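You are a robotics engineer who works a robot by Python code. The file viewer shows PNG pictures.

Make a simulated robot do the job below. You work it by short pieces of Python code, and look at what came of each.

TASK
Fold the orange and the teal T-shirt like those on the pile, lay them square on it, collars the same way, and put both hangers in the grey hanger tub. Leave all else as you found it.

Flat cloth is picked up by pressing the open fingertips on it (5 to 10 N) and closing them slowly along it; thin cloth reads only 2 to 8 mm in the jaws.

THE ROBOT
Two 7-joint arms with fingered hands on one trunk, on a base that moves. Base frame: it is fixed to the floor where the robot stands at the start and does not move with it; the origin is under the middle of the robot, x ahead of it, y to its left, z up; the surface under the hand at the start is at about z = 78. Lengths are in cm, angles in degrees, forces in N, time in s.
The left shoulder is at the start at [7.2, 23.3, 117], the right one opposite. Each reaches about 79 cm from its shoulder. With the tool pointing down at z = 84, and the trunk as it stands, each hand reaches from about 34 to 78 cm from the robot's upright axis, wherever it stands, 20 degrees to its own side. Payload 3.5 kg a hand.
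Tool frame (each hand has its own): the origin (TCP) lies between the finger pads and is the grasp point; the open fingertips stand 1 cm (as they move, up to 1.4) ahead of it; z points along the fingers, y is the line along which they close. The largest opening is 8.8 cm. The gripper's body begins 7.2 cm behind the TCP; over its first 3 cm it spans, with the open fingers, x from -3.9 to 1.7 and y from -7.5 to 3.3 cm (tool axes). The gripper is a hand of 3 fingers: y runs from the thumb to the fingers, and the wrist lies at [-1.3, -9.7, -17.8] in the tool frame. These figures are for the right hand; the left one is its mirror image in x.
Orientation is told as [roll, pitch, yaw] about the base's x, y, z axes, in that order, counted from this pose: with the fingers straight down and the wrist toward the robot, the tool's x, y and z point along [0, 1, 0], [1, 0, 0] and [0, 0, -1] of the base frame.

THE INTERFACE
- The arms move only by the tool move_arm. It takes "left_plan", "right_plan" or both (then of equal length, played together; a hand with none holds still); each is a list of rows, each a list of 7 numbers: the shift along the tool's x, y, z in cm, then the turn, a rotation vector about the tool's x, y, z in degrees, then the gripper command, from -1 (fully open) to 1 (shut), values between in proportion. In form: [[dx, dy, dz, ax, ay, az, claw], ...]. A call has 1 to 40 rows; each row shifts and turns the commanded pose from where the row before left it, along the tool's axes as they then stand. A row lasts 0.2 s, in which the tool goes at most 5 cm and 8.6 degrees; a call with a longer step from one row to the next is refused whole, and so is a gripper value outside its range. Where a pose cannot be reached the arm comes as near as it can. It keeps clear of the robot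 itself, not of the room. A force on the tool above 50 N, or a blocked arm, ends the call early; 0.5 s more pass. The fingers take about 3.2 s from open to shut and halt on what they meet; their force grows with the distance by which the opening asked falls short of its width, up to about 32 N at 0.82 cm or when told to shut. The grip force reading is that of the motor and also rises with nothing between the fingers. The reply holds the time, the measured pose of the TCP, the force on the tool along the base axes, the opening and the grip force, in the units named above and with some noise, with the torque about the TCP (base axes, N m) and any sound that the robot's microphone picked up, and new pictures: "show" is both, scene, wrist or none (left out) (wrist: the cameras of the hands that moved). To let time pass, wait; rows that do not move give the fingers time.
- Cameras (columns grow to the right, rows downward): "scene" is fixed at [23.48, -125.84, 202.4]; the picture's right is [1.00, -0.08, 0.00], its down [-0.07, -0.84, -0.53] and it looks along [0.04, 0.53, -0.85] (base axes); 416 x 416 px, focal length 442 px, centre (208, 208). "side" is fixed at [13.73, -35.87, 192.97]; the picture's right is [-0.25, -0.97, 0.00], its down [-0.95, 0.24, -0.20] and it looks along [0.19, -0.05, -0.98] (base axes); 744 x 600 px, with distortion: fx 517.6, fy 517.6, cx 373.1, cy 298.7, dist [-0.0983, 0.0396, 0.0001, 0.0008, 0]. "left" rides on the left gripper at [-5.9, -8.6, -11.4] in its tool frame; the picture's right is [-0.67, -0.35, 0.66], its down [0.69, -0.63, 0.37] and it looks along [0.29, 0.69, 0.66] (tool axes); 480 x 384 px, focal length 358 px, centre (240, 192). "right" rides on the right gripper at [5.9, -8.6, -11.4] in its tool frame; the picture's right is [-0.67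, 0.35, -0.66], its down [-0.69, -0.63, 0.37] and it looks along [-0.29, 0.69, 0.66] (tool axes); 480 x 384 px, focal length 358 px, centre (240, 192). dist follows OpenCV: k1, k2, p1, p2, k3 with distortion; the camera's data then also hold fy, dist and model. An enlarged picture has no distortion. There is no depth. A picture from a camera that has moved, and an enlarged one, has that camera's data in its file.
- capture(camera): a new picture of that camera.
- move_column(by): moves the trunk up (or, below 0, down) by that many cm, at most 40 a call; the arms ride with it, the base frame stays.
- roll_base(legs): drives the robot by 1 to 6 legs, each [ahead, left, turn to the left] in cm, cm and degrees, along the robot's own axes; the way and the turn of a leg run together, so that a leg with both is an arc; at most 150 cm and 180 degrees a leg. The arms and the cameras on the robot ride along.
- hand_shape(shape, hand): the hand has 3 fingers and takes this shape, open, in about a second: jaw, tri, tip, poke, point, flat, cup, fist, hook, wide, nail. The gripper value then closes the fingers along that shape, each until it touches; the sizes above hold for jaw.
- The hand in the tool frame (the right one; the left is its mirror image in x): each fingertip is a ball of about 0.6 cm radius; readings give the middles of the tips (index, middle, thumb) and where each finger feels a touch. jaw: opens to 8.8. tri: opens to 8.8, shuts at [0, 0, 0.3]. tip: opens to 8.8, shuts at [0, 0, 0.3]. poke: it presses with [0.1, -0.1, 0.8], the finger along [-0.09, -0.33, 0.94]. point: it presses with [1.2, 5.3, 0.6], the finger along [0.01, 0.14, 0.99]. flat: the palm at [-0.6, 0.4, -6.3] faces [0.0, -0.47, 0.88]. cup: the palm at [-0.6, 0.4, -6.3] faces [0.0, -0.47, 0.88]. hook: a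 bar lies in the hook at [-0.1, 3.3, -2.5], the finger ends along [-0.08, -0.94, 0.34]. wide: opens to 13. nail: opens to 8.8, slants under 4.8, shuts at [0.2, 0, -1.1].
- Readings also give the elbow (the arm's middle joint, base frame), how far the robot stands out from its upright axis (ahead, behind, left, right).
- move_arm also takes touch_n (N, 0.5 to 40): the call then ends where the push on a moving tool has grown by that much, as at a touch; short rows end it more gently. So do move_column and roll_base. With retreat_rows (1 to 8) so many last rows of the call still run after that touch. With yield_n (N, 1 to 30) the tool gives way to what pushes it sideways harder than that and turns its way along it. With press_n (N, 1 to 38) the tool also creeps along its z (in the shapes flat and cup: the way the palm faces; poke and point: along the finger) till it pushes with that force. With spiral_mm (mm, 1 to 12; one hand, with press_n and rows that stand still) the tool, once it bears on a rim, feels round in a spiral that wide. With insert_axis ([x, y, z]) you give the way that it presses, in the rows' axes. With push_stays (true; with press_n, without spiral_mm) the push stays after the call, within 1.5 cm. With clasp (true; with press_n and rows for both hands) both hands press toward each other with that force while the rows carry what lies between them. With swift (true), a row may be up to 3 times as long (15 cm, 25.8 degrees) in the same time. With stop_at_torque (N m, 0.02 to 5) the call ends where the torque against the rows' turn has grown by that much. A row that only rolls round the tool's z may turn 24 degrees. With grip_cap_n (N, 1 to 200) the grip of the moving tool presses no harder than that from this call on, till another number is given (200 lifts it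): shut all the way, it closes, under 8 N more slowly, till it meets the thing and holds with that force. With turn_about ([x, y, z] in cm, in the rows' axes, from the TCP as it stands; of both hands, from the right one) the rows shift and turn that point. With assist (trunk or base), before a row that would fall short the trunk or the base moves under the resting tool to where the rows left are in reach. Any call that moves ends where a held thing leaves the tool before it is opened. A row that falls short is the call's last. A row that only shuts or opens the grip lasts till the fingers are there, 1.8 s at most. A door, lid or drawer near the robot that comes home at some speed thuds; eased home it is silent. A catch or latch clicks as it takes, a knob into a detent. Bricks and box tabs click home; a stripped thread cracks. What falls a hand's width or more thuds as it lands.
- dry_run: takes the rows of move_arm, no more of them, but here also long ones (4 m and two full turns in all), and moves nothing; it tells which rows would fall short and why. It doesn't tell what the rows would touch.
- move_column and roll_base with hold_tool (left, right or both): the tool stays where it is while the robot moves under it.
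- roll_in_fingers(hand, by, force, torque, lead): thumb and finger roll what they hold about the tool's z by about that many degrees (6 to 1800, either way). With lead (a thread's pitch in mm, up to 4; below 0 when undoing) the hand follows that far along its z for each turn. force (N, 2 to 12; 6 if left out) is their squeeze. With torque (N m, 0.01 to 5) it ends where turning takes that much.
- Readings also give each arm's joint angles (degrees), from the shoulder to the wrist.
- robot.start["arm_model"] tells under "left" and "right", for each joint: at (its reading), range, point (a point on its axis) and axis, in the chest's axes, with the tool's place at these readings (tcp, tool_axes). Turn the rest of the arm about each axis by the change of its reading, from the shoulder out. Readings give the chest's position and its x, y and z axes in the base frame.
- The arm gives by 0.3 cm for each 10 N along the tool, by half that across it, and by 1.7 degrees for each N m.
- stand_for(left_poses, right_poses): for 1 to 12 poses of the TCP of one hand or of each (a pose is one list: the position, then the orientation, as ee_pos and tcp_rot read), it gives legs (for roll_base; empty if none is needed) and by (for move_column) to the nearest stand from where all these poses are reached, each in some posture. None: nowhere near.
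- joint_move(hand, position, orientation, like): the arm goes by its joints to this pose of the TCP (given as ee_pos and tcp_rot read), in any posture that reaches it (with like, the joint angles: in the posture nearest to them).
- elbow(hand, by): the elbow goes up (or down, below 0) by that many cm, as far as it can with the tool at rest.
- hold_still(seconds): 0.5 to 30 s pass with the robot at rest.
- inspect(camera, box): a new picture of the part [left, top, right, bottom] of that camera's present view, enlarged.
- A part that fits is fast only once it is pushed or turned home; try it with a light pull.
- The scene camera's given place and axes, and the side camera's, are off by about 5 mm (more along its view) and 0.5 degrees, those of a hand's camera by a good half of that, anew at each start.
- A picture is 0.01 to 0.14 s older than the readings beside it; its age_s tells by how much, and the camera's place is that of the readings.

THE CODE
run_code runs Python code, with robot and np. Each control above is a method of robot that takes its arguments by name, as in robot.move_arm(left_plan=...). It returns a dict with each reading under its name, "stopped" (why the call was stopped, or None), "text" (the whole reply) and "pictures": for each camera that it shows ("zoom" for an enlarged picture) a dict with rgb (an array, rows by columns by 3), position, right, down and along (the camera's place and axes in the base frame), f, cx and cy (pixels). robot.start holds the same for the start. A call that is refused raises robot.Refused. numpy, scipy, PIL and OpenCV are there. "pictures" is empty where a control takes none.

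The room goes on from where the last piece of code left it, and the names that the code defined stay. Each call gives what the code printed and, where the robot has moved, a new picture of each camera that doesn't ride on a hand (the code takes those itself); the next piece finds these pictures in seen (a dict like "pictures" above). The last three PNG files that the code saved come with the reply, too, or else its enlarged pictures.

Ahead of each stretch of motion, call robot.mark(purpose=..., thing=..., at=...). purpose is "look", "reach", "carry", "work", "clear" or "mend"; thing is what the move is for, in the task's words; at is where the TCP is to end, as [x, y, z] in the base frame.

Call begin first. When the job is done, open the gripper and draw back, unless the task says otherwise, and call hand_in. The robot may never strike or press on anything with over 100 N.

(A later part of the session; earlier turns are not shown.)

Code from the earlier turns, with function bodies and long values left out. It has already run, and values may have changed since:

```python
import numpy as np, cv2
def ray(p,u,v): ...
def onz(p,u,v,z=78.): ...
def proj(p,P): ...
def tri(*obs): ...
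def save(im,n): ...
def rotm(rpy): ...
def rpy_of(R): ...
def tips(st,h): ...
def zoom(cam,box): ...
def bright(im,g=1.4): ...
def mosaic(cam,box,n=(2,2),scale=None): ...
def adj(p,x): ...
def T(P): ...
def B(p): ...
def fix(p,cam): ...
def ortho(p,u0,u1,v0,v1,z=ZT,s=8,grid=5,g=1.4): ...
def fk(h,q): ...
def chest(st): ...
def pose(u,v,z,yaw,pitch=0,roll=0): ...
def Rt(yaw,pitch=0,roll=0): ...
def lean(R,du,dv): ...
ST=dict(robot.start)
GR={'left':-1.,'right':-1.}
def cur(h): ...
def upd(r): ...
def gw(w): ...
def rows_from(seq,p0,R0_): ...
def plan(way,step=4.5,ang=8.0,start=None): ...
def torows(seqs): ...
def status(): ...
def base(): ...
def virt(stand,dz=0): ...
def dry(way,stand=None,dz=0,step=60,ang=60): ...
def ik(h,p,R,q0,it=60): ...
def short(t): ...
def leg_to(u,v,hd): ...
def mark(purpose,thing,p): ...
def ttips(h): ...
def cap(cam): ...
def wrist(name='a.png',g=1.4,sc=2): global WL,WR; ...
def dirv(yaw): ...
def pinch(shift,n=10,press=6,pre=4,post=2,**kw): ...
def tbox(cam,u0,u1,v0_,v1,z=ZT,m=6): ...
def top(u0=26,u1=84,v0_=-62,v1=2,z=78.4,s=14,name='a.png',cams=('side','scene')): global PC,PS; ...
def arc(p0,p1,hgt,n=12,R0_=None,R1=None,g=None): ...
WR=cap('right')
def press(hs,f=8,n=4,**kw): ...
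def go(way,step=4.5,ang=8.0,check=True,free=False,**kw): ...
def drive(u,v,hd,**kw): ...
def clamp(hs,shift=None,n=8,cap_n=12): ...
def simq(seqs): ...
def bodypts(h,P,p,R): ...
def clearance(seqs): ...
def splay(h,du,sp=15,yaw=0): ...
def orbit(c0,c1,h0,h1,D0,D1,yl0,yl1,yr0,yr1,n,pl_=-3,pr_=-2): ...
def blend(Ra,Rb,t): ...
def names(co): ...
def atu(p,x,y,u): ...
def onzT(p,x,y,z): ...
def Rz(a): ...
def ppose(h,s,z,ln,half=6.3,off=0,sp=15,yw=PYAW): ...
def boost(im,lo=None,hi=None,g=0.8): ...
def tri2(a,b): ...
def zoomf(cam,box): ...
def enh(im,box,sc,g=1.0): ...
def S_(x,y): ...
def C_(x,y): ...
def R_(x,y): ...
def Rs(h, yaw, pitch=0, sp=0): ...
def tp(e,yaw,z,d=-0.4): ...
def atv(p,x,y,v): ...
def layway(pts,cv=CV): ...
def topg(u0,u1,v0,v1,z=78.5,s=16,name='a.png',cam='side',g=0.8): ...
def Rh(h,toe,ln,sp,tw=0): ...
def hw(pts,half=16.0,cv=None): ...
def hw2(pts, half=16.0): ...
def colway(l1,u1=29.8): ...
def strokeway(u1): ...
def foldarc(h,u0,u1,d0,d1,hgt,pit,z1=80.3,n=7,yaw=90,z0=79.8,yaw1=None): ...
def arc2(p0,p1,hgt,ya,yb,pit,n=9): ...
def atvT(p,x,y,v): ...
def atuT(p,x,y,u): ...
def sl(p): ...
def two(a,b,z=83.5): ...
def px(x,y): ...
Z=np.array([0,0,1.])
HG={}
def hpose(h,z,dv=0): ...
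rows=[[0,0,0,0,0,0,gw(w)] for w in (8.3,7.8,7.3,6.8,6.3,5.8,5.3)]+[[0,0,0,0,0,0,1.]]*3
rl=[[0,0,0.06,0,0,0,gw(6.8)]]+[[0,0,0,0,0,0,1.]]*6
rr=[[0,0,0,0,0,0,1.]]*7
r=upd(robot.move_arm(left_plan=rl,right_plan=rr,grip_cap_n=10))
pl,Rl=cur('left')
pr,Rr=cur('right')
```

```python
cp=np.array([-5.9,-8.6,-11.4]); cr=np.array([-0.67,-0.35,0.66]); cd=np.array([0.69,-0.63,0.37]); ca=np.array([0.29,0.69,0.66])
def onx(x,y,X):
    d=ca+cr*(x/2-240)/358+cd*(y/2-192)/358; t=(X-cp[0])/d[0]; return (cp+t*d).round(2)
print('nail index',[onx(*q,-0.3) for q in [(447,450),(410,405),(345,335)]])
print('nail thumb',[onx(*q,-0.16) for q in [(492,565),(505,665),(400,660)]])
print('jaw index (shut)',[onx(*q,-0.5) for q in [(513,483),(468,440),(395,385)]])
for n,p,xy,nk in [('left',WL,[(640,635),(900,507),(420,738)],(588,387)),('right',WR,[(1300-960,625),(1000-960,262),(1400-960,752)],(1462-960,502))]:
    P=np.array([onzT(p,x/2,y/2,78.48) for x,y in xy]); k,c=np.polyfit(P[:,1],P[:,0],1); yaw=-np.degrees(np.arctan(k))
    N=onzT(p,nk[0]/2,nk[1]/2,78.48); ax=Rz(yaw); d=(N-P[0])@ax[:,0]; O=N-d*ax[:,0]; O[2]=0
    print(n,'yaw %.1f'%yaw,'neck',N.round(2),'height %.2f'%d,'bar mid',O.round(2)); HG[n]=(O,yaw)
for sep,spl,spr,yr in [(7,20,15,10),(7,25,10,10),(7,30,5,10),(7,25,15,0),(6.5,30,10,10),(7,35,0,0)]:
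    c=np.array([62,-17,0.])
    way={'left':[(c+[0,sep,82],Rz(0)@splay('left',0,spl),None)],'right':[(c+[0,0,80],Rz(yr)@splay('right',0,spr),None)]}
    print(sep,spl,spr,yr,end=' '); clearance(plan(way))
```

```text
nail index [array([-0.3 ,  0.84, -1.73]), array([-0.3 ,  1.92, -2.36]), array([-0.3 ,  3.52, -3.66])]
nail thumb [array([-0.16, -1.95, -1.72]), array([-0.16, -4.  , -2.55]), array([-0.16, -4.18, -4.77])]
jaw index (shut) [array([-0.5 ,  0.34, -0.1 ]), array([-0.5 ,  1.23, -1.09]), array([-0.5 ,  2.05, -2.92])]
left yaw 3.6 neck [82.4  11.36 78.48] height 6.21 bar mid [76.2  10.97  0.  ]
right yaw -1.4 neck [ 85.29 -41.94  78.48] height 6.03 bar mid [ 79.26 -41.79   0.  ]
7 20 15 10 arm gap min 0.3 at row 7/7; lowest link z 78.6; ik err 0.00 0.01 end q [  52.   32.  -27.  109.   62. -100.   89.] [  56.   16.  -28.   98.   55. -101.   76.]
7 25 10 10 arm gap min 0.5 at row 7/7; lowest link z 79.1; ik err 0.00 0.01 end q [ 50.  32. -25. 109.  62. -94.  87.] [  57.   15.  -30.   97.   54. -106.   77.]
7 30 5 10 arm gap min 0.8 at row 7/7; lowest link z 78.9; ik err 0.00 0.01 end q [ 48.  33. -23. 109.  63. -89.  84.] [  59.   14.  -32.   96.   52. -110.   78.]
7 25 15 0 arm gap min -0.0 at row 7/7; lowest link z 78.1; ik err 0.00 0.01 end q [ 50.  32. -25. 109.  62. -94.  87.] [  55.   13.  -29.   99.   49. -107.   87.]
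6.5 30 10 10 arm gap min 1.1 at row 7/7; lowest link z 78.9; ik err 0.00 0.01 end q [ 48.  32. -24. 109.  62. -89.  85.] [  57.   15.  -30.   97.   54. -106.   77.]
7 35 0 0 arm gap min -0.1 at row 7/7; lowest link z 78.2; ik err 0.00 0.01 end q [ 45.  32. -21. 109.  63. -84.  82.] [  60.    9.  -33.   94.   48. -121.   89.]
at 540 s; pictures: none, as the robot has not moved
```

```python
def gapq(way,stand):
    f=virt(stand); w={h:[(*f(q[0],q[1]),q[2]) for q in ws] for h,ws in way.items()}
    seqs=plan(w); o=simq(seqs); a,b=o['left'][-1],o['right'][-1]
    A,ra=bodypts('left',*a[2:]); Bp,rb=bodypts('right',*b[2:])
    D=np.linalg.norm(A[:,None]-Bp[None],axis=2)-ra[:,None]-rb[None]; i,j=np.unravel_index(D.argmin(),D.shape)
    return round(D.min(),1),(int(i),int(j)),round(a[1],2),round(b[1],2),b[0].round()
O,yaw=HG['left']
for st in [(5,2,0)]:
  for spr in (30,40):
    for yr in (0,12):
      for ln in (0,15):
        way={'left':[(O+Rz(yaw)@[0,8,0]+Z*82,Rt(yaw),None)],'right':[(O+Rz(yaw)@[0,-0.5,0]+Z*80.3,Rz(yaw+yr)@splay('right',ln,spr),None)]}
        print(st,spr,yr,ln,gapq(way,st))
way={'left':[(O+Rz(yaw)@[0,8,0]+Z*77.4,Rt(yaw),None)],'right':[(O+Rz(yaw)@[0,-0.5,0]+Z*80.3,Rz(yaw+8)@splay('right',0,38),None)]}
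for v in (-17.2,-10,-5,0): print(v,short(dry(way,stand=(5,v,0)))[:200])
```

```text
(5, 2, 0) 30 0 0 (np.float64(-1.2), (19, 19), np.float64(0.0), np.float64(0.0), array([ 79.,   5., -23.,  44.,  50., -61.,  57.]))
(5, 2, 0) 30 0 15 (np.float64(0.9), (19, 19), np.float64(0.0), np.float64(0.0), array([ 69.,   5., -25.,  58.,  33., -50.,  58.]))
(5, 2, 0) 30 12 0 (np.float64(0.6), (19, 19), np.float64(0.0), np.float64(0.02), array([ 84.,   4., -19.,  32.,  64., -59.,  32.]))
(5, 2, 0) 30 12 15 (np.float64(2.5), (19, 19), np.float64(0.0), np.float64(0.01), array([ 72.,   7., -22.,  51.,  54., -48.,  31.]))
(5, 2, 0) 40 0 0 (np.float64(1.0), (19, 19), np.float64(0.0), np.float64(0.0), array([ 75.,   5., -19.,  46.,  55., -56.,  52.]))
(5, 2, 0) 40 0 15 (np.float64(2.6), (19, 19), np.float64(0.0), np.float64(0.0), array([ 66.,   6., -21.,  57.,  43., -42.,  47.]))
(5, 2, 0) 40 12 0 (np.float64(2.8), (19, 19), np.float64(0.0), np.float64(0.0), array([ 83.,   4., -13.,  28.,  73., -57.,  24.]))
(5, 2, 0) 40 12 15 (np.float64(4.3), (19, 19), np.float64(0.0), np.float64(0.01), array([ 71.,   6., -16.,  46.,  69., -45.,  17.]))
-17.2 right hand would fall short: row 1 (row 1: the arm is stretched; short by 20.5 cm and 16.0 degrees; no clear posture reaches the last pose from here; it does with the base 20.0 cm ahead and 0.0 to the
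-10 right hand would fall short: row 1 (row 1: the arm is stretched; short by 10.8 cm and 9.0 degrees; the last pose is in reach with the trunk moved by -10.0 cm; with assist the robot looks for a place f
-5 right hand would fall short: row 1 (row 1: joint 4 at its end (1 is at the shoulder); short by 3.6 cm and 4.0 degrees; the last pose is in reach with the trunk moved by -10.0 cm; with assist the robot
0 every row is in reach
at 542 s; pictures: scene, side
```

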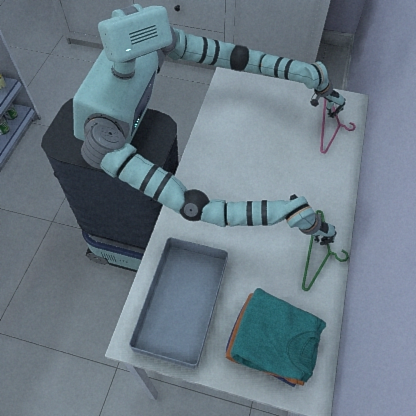

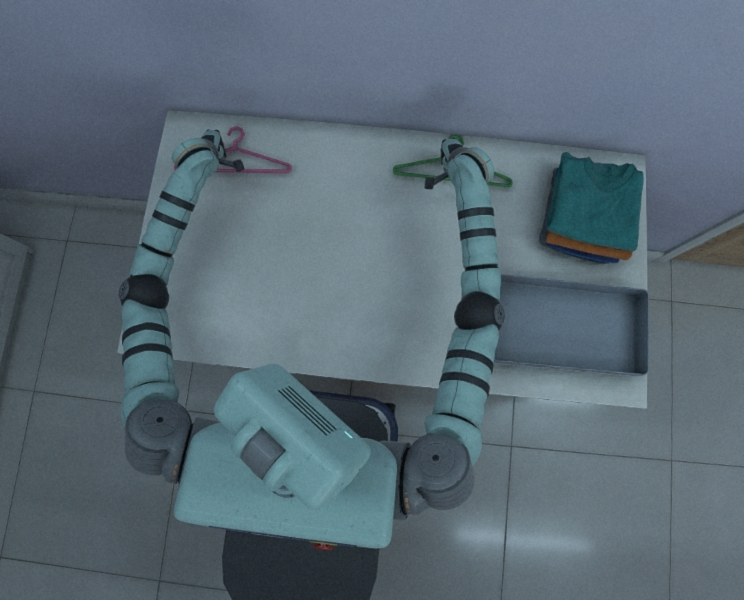

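```python
def npose(O,yaw,z,vr=8.0): return O+Rz(yaw)@np.array([0.1,vr+0.15,0])+Z*z, Rt(yaw)
def RJ(yaw): return Rz(yaw+10)@splay('right',12,33)
O,yaw=HG['left']; st=(5,4,0); f=virt(st)
pl,Rl=cur('left'); pr,Rr=cur('right')
way={'left':[(pl+Z*3,Rl,gw(4)),f(*npose(O,yaw,86))+(gw(4),)],
     'right':[(pr+Z*3,Rr,gw(2.6)),f(O+[-3,-8,89],RJ(yaw))+(gw(2.4),)]}
clearance(plan(way))
mark('mend','pink hanger',npose(O,yaw,77.5)[0])
go(way,free=True,grip_cap_n=12)
r=upd(robot.hand_shape(shape='nail',hand='left')); GR['left']=-1.
drive(*st)
status(); wrist('b.png')
```

```text
arm gap min 10.0 at row 7/7; lowest link z 83.3; ik err 0.00 0.01 end q [  75.   30.  -29.   72.   60. -100.   69.] [ 65.  19. -15.  79.  66. -74.  48.]
   ["left joints allow a turn about the tool's z of: [80.0, -70.0]", "right joints allow a turn about the tool's z of: [100.0, -70.0]", 'stops so far: 1, the hardest at 55 N']
drive [ 0.2 21.2  0.7] None [4.84 4.11 0.41]
  left p [75.59 19.9  86.02] rpy [ 0. -0.  4.] F [-0.2  0.3  0.9] w 7.73 gf 0.2 q [74, 30, -28, 73, 60, -101, 69] elb [43. 35. 94.]
  right p [73.01  3.74 88.99] rpy [ 33. -12.  14.] F [-2.8  0.9  0.1] w 2.26 gf 0.1 q [65, 20, -15, 80, 66, -74, 49] elb [ 40. -23.  89.]
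at 548 s; pictures: scene, side, b.png
```

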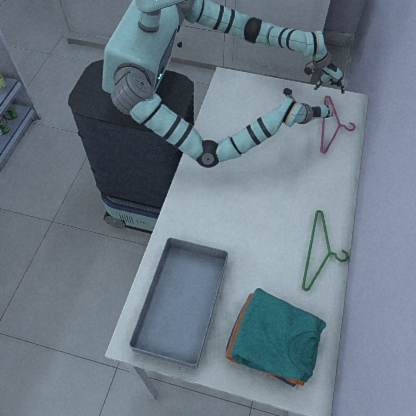

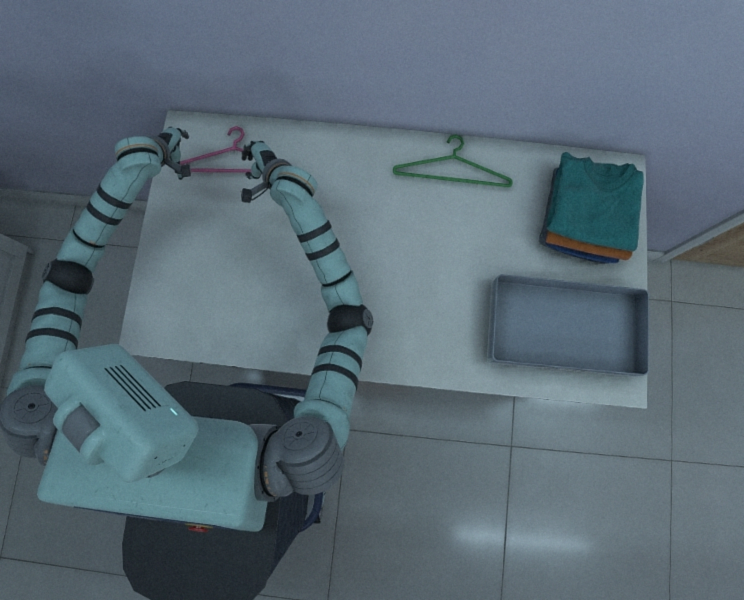

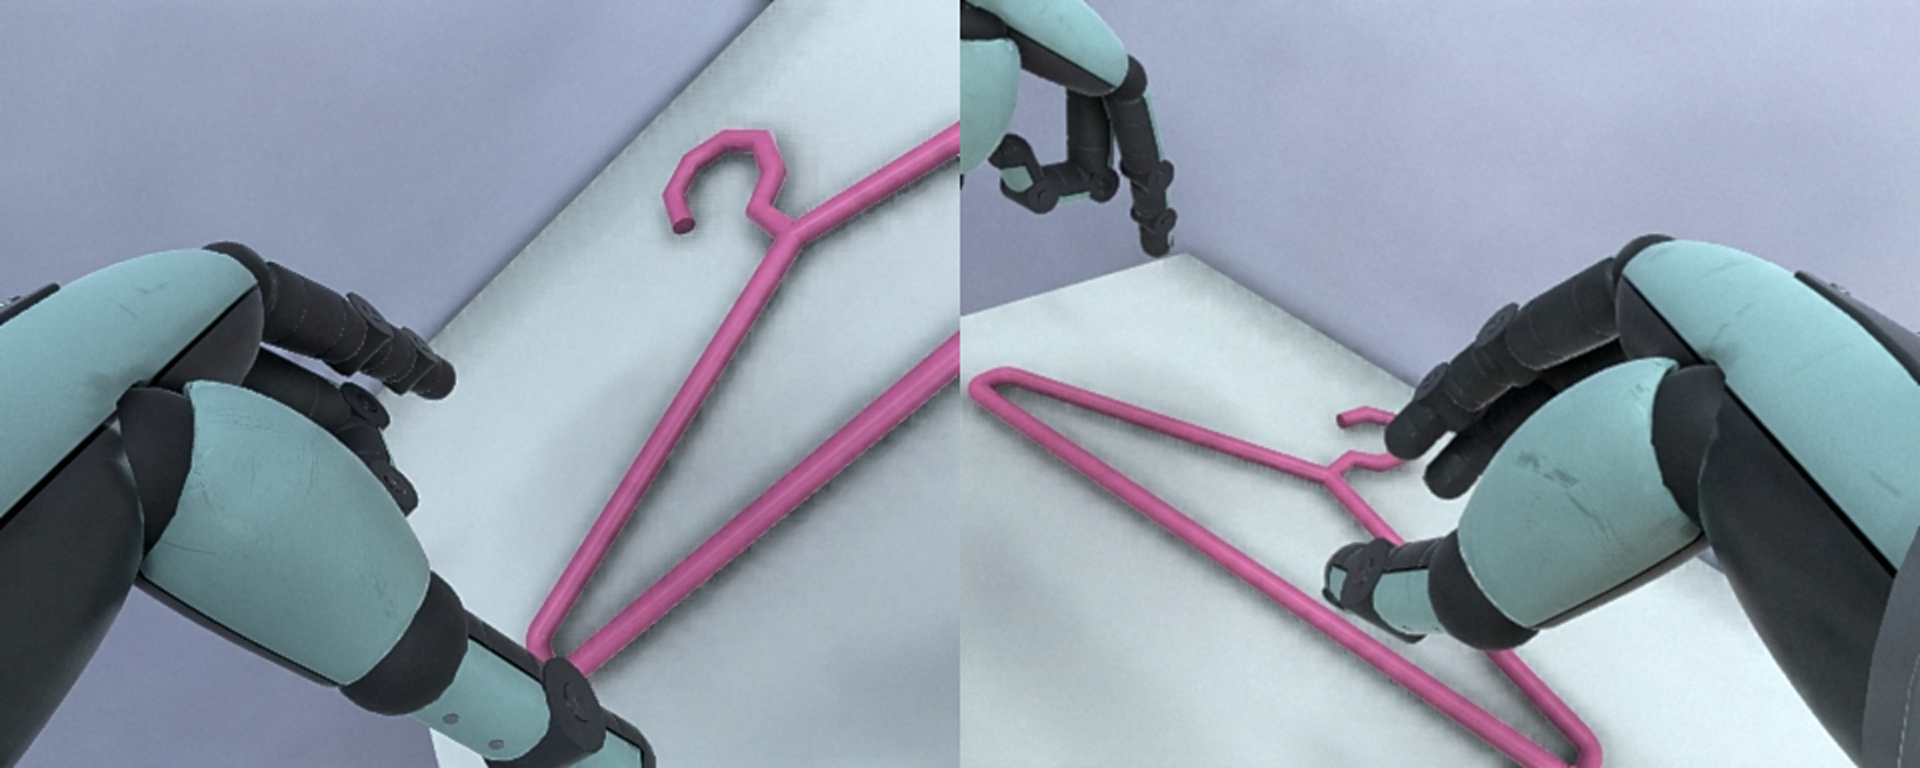

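```python
def meas(p,xy,nk,z=78.48):
    P=np.array([onzT(p,x/2,y/2,z) for x,y in xy]); k,c=np.polyfit(P[:,1],P[:,0],1); yaw=-np.degrees(np.arctan(k))
    N=onzT(p,nk[0]/2,nk[1]/2,z); ax=Rz(yaw); d=(N-P[0])@ax[:,0]; O=N-d*ax[:,0]; O[2]=0
    print('yaw %.1f'%yaw,'neck',N.round(2),'height %.2f'%d,'bar mid',O.round(2)); return O,yaw
meas(WL,[(620,633),(780,498),(940,365)],(792,236)); meas(WR,[(1050-960,442),(1250-960,568),(1500-960,733)],(1328-960,476))
O,yaw=np.array([76.17,10.9,0]),3.6
Rj=RJ(yaw); barc=O+Rz(yaw)@[0,-0.4,0]+Z*80.7; pj=barc+0.8*Rj[:,2]
g=gw(1.9)
way={'left':[npose(O,yaw,80.3)+(g,12),npose(O,yaw,77.75)+(g,4)],'right':[(pj-6.5*Rj[:,2],Rj,gw(2.4)),(pj-5.5*Rj[:,2],Rj,None)]}
clearance(plan(way))
go(way,free=True)
r=press(['left'],4.2,8); status(); print([l for l in r['text'].split('\n') if 'touch' in l or 'fingertips' in l])
print(((ttips('left')-O)@Rz(yaw)).round(2).tolist()); wrist('b.png')
```

```text
yaw 4.7 neck [82.32 11.18 78.48] height 6.05 bar mid [76.3  10.68  0.  ]
yaw 4.5 neck [82.38 11.46 78.48] height 6.01 bar mid [76.39 10.98  0.  ]
arm gap min 5.9 at row 16/16; lowest link z 82.5; ik err 0.01 0.02 end q [ 70.  27. -33.  66.  51. -87.  65.] [ 69.  13. -17.  62.  61. -61.  38.]
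   ["left joints allow a turn about the tool's z of: [70.0, -60.0]", "right joints allow a turn about the tool's z of: [80.0, -50.0]", 'stops so far: 1, the hardest at 55 N']
  left p [75.81 18.95 77.85] rpy [ 0. -0.  4.] F [-0.1 -0.   4.4] w 1.89 gf 0.1 q [69, 27, -32, 68, 50, -87, 65] elb [41. 34. 91.]
  right p [76.01  7.7  84.66] rpy [ 33. -12.  14.] F [-0.8  0.2  0.7] w 2.26 gf 0.0 q [69, 13, -17, 63, 61, -62, 39] elb [ 41. -19.  90.]
['left_fingertips: [[-0.2, 1.55, -0.99], [0.8, -0.3, -4.05], [-0.03, -1.65, -1.06]]', 'left_touch: [[0.07, 3.08, -1.06], -, -]', 'right_fingertips: [[0.52, 1.78, 0.36], [-0.94, 1.82, 0.28], [-0.06, -1.88, 0.28]]']
[[1.69, 7.86, 78.85], [-0.18, 8.85, 81.9], [-1.51, 8.02, 78.9]]
at 556 s; pictures: scene, side, b.png
```

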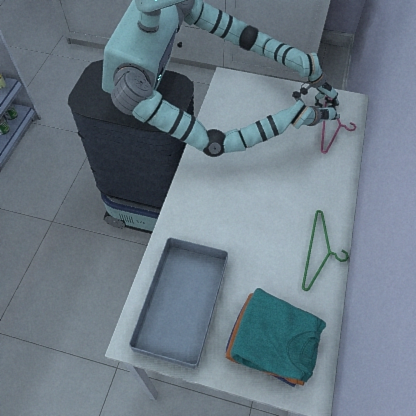

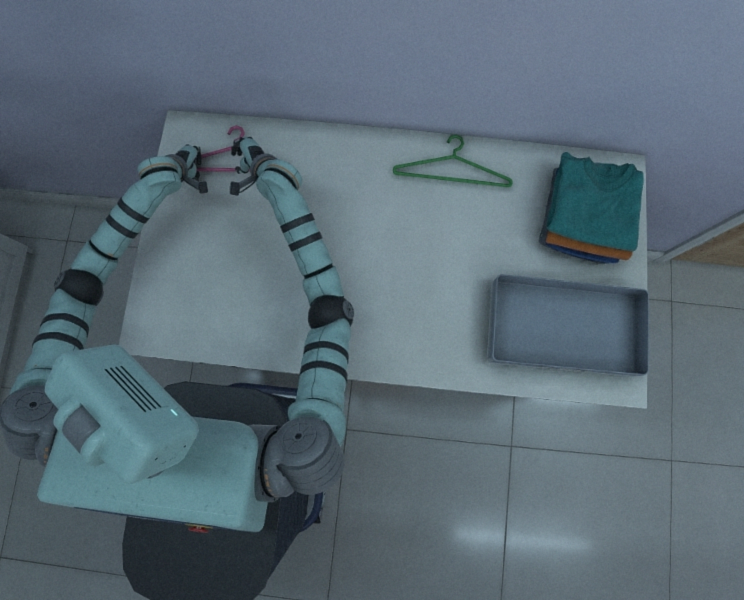

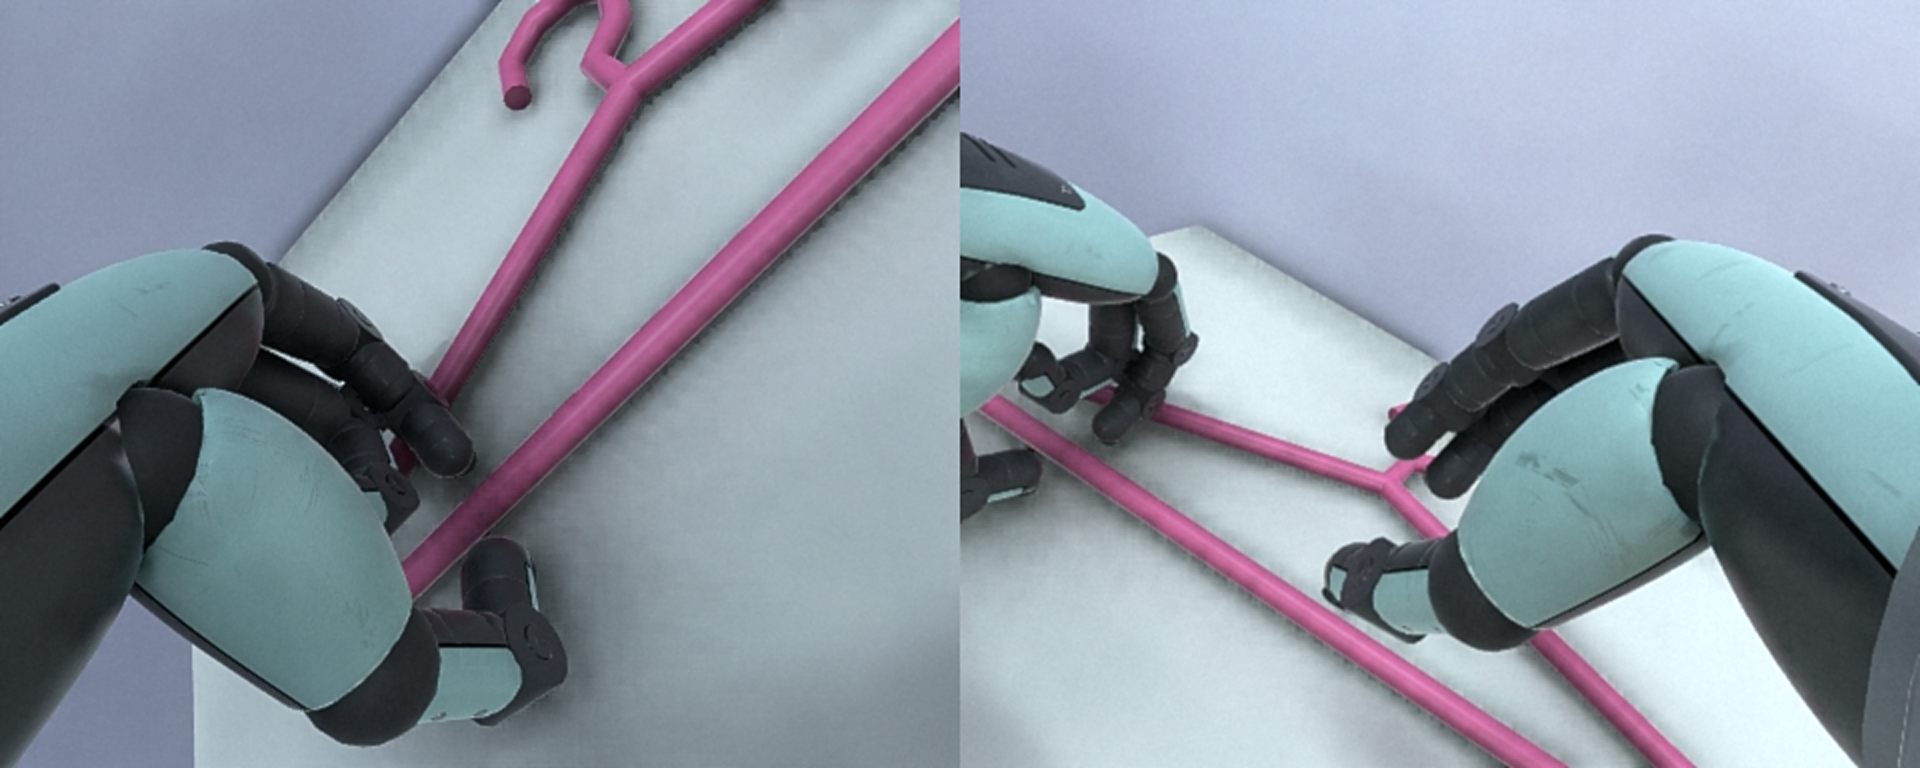

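```python
p,R=cur('left'); q=p+Rz(yaw)@[-0.55,-0.3,0]
go({'left':[([p[0]-0.25,p[1]-0.1,78.05],R,None),([q[0],q[1],77.9],R,None),([q[0],q[1],77.6],R,None)]},free=True)
r=press(['left'],4.2,8); status(); t=[l for l in r['text'].split('\n') if 'left_touch' in l or 'left_fingertips' in l]; print(t)
if cur('left')[0][2]<77.66:
    rows=[[0,0.15,0,0,0,0,1.]]*2+[[0,0,0,0,0,0,1.]]*5
    r=upd(robot.move_arm(left_plan=rows,press_n=4.2,grip_cap_n=5)); GR['left']=1.
    status(); print([l for l in r['text'].split('\n') if 'left_touch' in l or 'left_fingertips' in l],r['stopped'])
wrist('b.png')
```

```text
["left joints allow a turn about the tool's z of: [70.0, -60.0]", 'stops so far: 1, the hardest at 55 N']
  left p [75.22 18.65 77.54] rpy [ 0. -0.  4.] F [-1.2  0.5  4.5] w 1.92 gf 0.1 q [68, 27, -32, 70, 50, -89, 66] elb [41. 34. 91.]
  right p [76.02  7.72 84.66] rpy [ 33. -12.  14.] F [-0.8  0.7  0. ] w 2.26 gf 0.0 q [69, 13, -17, 63, 61, -62, 39] elb [ 41. -19.  90.]
['left_fingertips: [[-0.19, 1.52, -1.11], [0.8, -0.3, -3.88], [-0.11, -1.62, -1.0]]', 'left_touch: [[-0.4, 1.14, -0.49], -, -]']
  left p [75.56 18.65 77.5 ] rpy [ 0. -0.  4.] F [-0.1 -0.   4.2] w 0.37 gf 5.3 q [69, 27, -32, 68, 50, -88, 66] elb [41. 34. 91.]
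  right p [76.02  7.71 84.66] rpy [ 33. -12.  14.] F [-1.   0.4 -0.3] w 2.26 gf 0.0 q [69, 13, -17, 63, 61, -62, 39] elb [ 41. -19.  90.]
['left_fingertips: [[-0.27, 0.56, -1.13], [0.8, -0.27, -4.52], [-0.18, -0.95, -1.18]]', 'left_touch: [[-0.31, 0.33, -0.9], -, [-0.22, -0.49, -1.01]]'] None
at 560 s; pictures: scene, side, b.png
```

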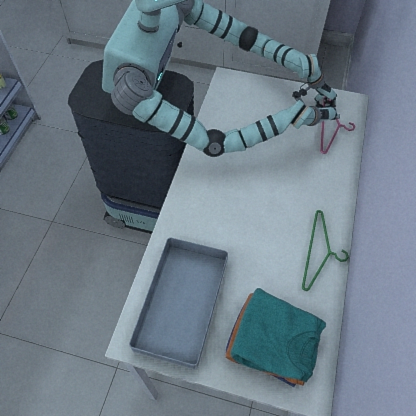

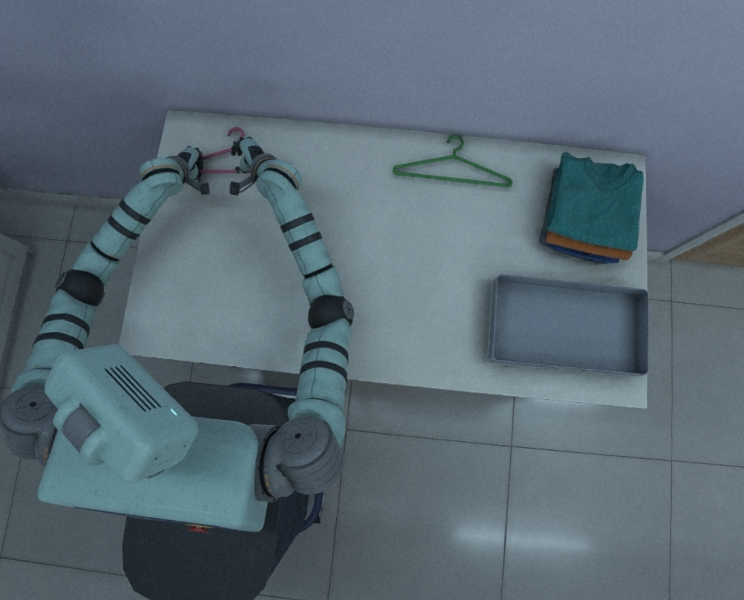

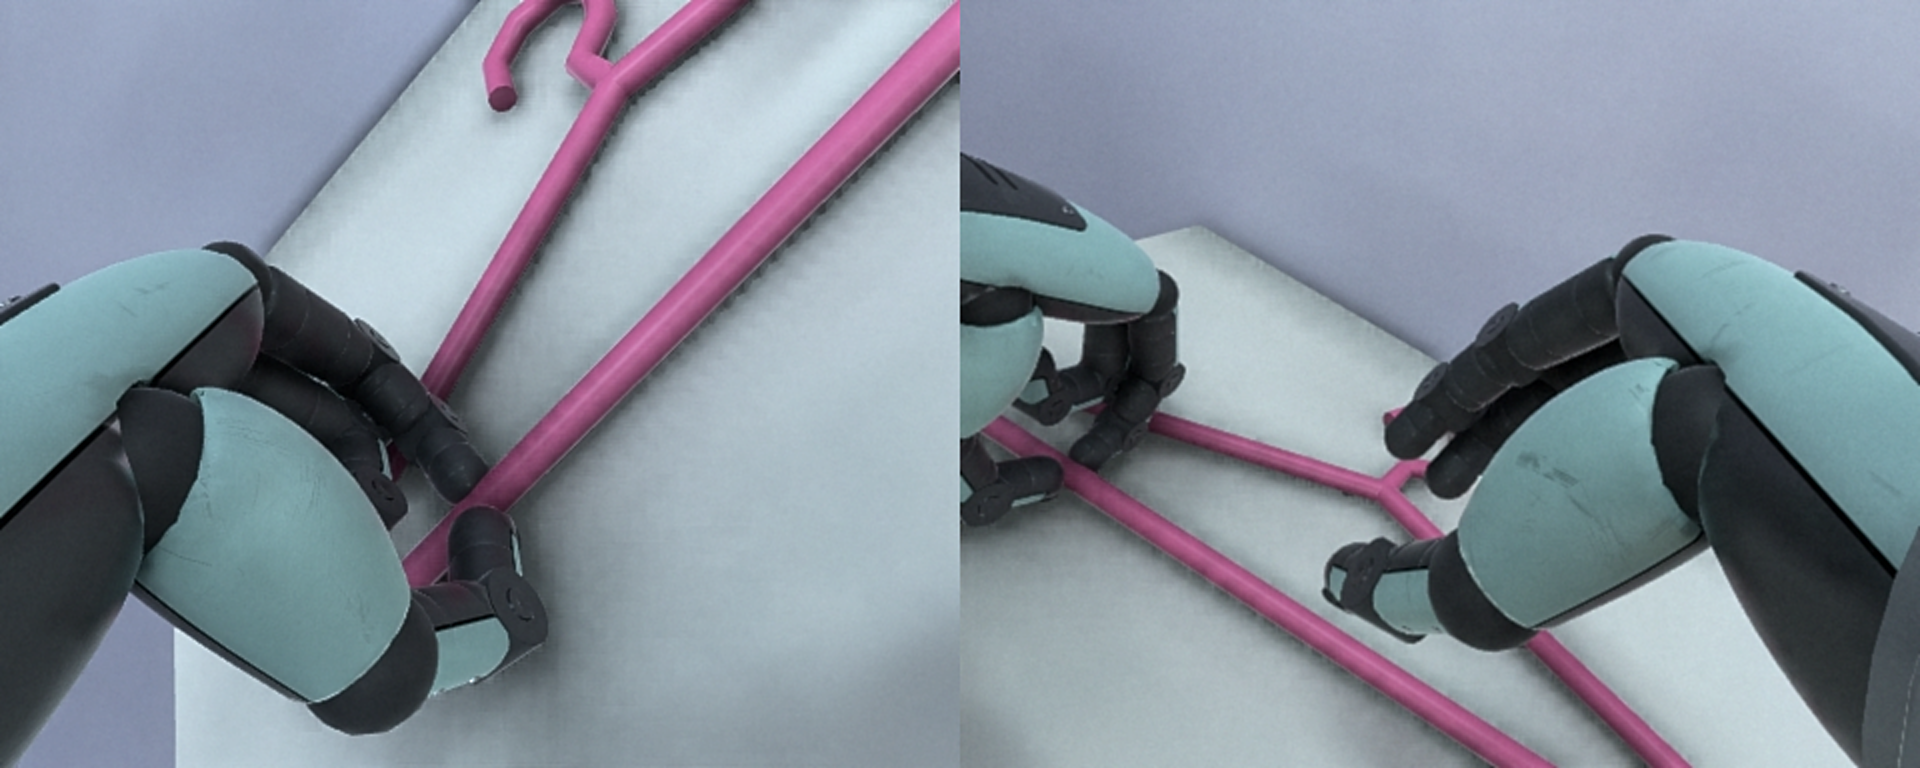

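```python
p,R=cur('left')
try: go({'left':[(p+Z*3.6,R,1.,5)]})
except RuntimeError as e: print(e)
status(); print([l for l in ST['text'].split('\n') if 'left_touch' in l or 'left_fingertips' in l]); wrist('b.png')
```

```text
["left joints allow a turn about the tool's z of: [70.0, -60.0]", 'stops so far: 1, the hardest at 55 N']
  left p [75.56 18.69 80.95] rpy [ 0. -0.  4.] F [-0.1  1.   0.1] w 0.3 gf 5.4 q [71, 27, -30, 71, 54, -94, 67] elb [42. 34. 92.]
  right p [76.04  7.72 84.65] rpy [ 33. -12.  14.] F [-1.2  0.2 -0.5] w 2.26 gf 0.1 q [69, 13, -17, 63, 61, -62, 39] elb [ 41. -19.  90.]
['left_fingertips: [[-0.31, 0.55, -1.0], [0.66, -0.19, -4.8], [-0.14, -0.87, -1.18]]', 'left_touch: [[-0.12, 0.22, -0.77], -, [-0.15, -0.53, -1.01]]']
at 562 s; pictures: scene, side, b.png
```

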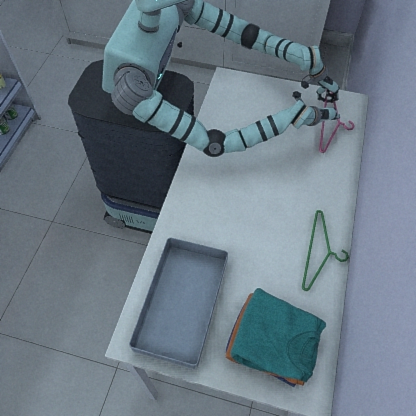

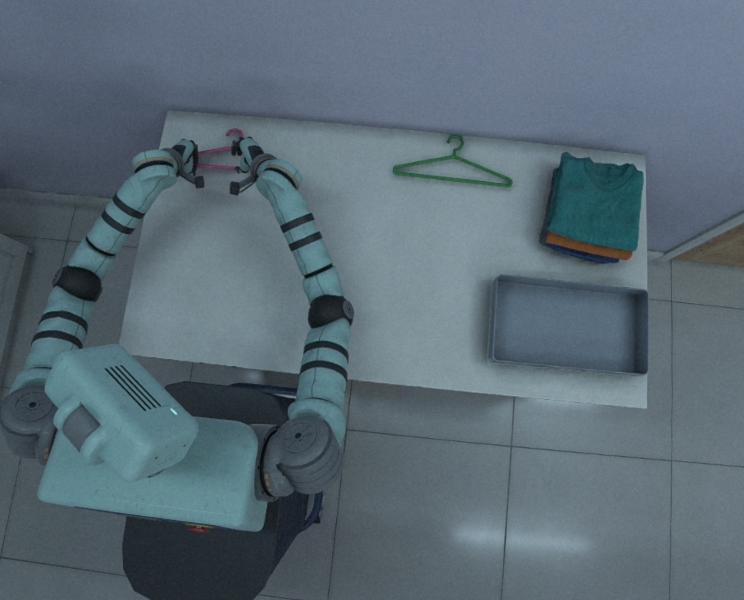

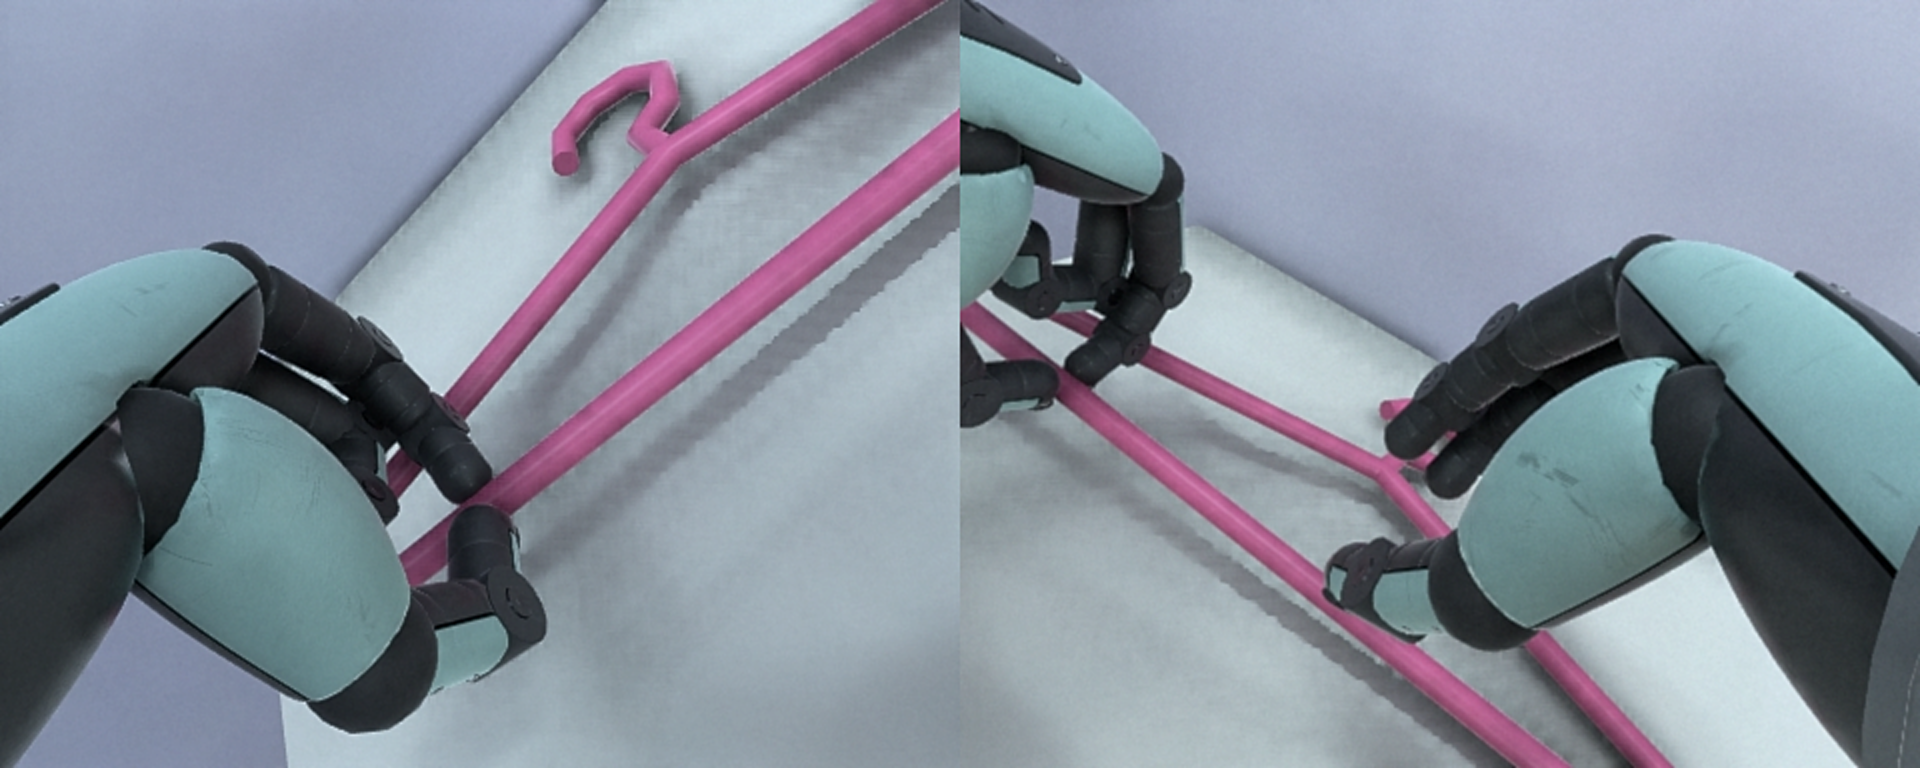

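```python
def onslope(p,x,y,v0,z0,k):
    o,d=ray(p,x/2,y/2); o2=T(o); d2=T(o+d)-o2
    t=(z0+k*(o2[1]-v0)-o2[2])/(d2[2]-k*d2[1]); return o2+t*d2
pl,Rl=cur('left'); pin=pl+Rl@[-0.15,-0.15,-0.8]; print('pinch',pin.round(2))
k=(pin[2]-78.7)/21.3
P=np.array([onslope(WL,*q,pin[1],pin[2],k) for q in [(560,452),(750,295),(900,180)]]+[onslope(WR,q[0]-960,q[1],pin[1],pin[2],k) for q in [(1150,455),(1290,566),(1450,692)]]); print(P.round(2))
N,res=tri((WL,668/2,152/2),(WR,(1384-960)/2,472/2)); print('neck',T(N).round(2),res)
```

```text
pinch [75.42 18.53 81.75]
[[75.58 16.78 81.5 ]
 [76.03 12.19 80.84]
 [76.18  9.03 80.39]
 [75.74 15.33 81.29]
 [76.04 10.49 80.6 ]
 [76.37  5.5  79.88]]
neck [81.65 11.27 79.83] [0.05, 0.05]
at 562 s; pictures: none, as the robot has not moved
```

```python
def RJ(yaw,sp=36): return Rz(yaw+10)@splay('right',12,sp)
Rj=RJ(4.0); barc=np.array([76.04,10.8,80.65]); pj=barc+0.8*Rj[:,2]
way={'right':[(pj-3*Rj[:,2],Rj,None,2),(pj,Rj,None,3)]}
gp=clearance(plan(way)); print(pj.round(2),[(pj+Rj@t).round(2) for t in np.array(ST['right_fingertips'])])
assert gp>1.0
mark('reach','pink hanger',pj)
go(way); status(); print([l for l in ST['text'].split('\n') if 'touch' in l]); wrist('b.png')
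```

```text
arm gap min 1.5 at row 5/5; lowest link z 82.7; ik err 0.01 0.00 end q [ 71.  27. -30.  69.  53. -93.  67.] [ 70.   8. -18.  51.  61. -50.  28.]
[76.06 11.29 80.02] [array([77.59, 12.32, 80.4 ]), array([78.09, 11.18, 79.63]), array([74.3 , 10.97, 79.37])]
   ["right joints allow a turn about the tool's z of: [70.0, -30.0]", 'stops so far: 1, the hardest at 55 N']
  left p [75.56 18.69 80.91] rpy [ 0. -0.  4.] F [-0.8  1.1  0.3] w 0.3 gf 4.6 q [71, 27, -30, 71, 54, -94, 67] elb [42. 34. 92.]
  right p [76.06 11.22 79.93] rpy [ 36. -12.  14.] F [-2.3 -0.4  0.4] w 2.26 gf 0.2 q [70, 10, -22, 52, 63, -49, 31] elb [ 41. -16.  90.]
['left_touch: [[-0.16, 0.21, -0.78], -, [-0.19, -0.51, -0.9]]']
at 564 s; pictures: scene, side, b.png
```

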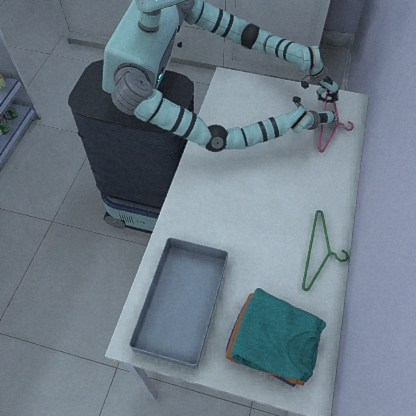

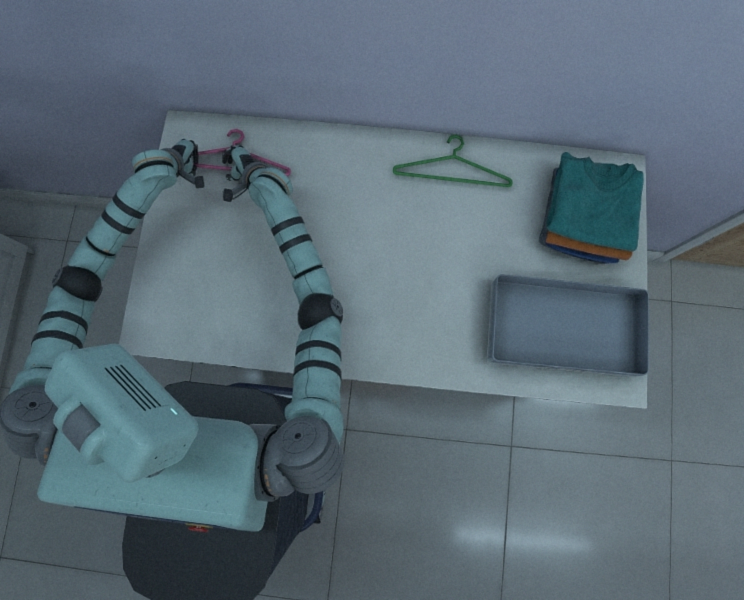

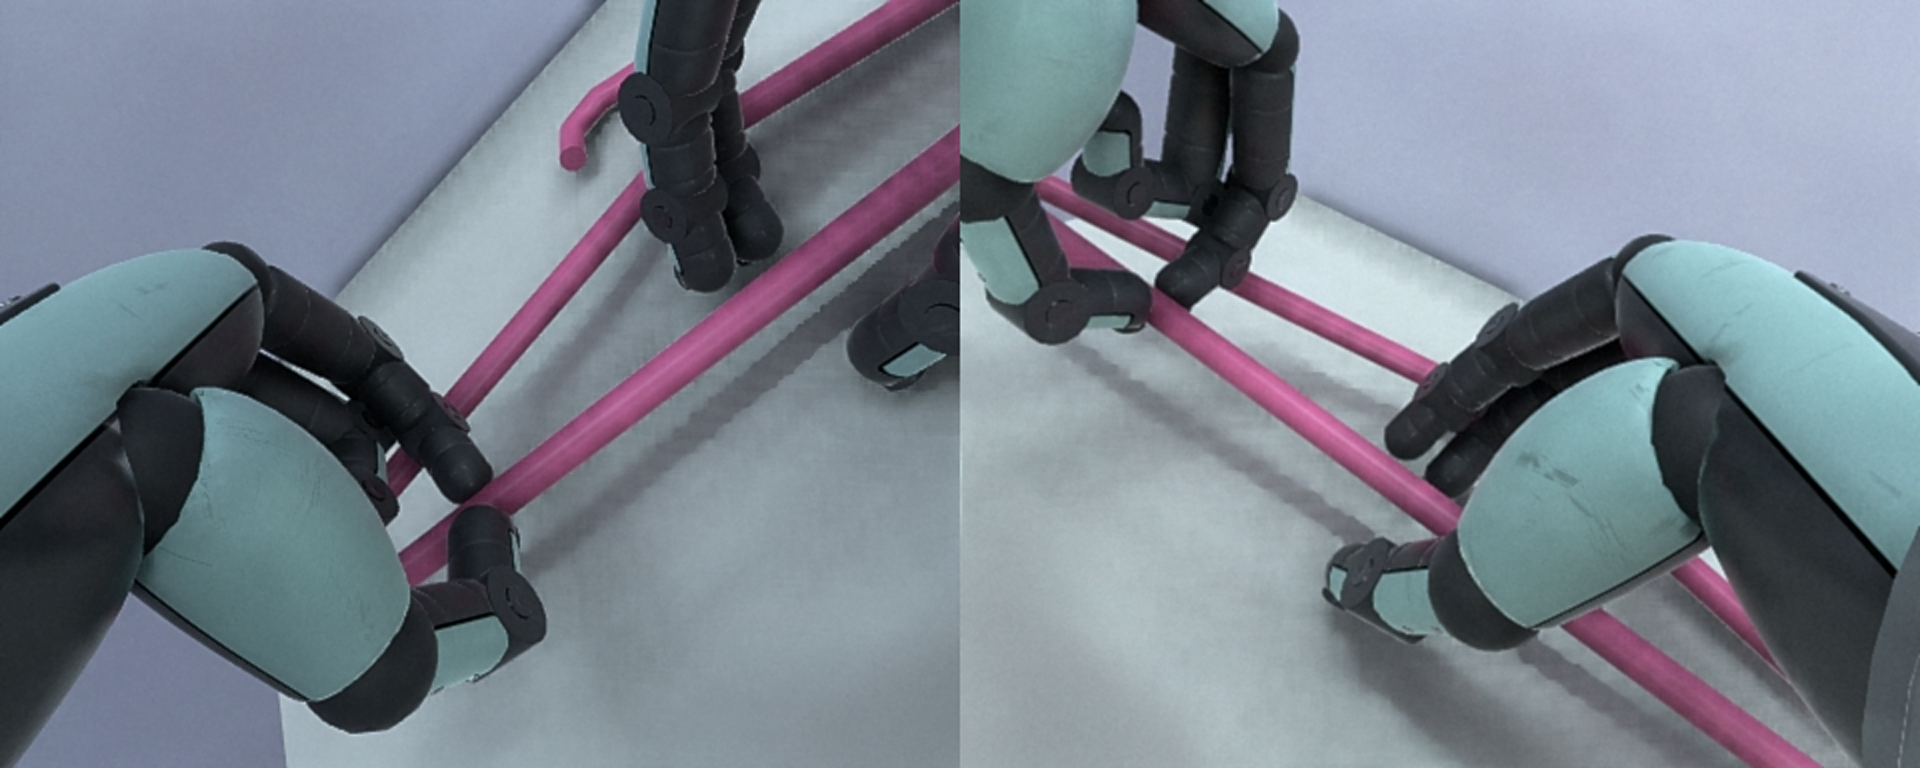

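```python
r=upd(robot.move_arm(right_plan=[[0,0,0,0,0,0,1.]]*5,grip_cap_n=14)); GR['right']=1.
status(); print([l for l in r['text'].split('\n') if 'touch' in l or 'fingertips' in l],r['stopped']); wrist('b.png')
```

```text
left p [75.56 18.71 80.92] rpy [ 0. -0.  4.] F [-1.2  1.5  1. ] w 0.26 gf 5.6 q [71, 27, -30, 71, 54, -94, 67] elb [42. 34. 92.]
  right p [76.09 11.19 79.92] rpy [ 36. -12.  14.] F [-0.9 -1.1  0.5] w 0.0 gf 14.3 q [70, 10, -22, 52, 63, -49, 31] elb [ 41. -16.  90.]
['left_fingertips: [[-0.31, 0.55, -1.0], [0.66, -0.19, -4.8], [-0.21, -0.99, -1.25]]', 'left_touch: [[-0.2, 0.14, -0.88], -, [-0.09, -0.5, -0.9]]', 'right_fingertips: [[0.68, 0.27, 0.34], [-0.78, 0.08, 0.07], [0.08, -0.43, 0.29]]', 'right_touch: [[0.64, 0.18, -0.28], -, [0.2, -0.29, -0.52]]'] None
at 565 s; pictures: scene, side, b.png
```

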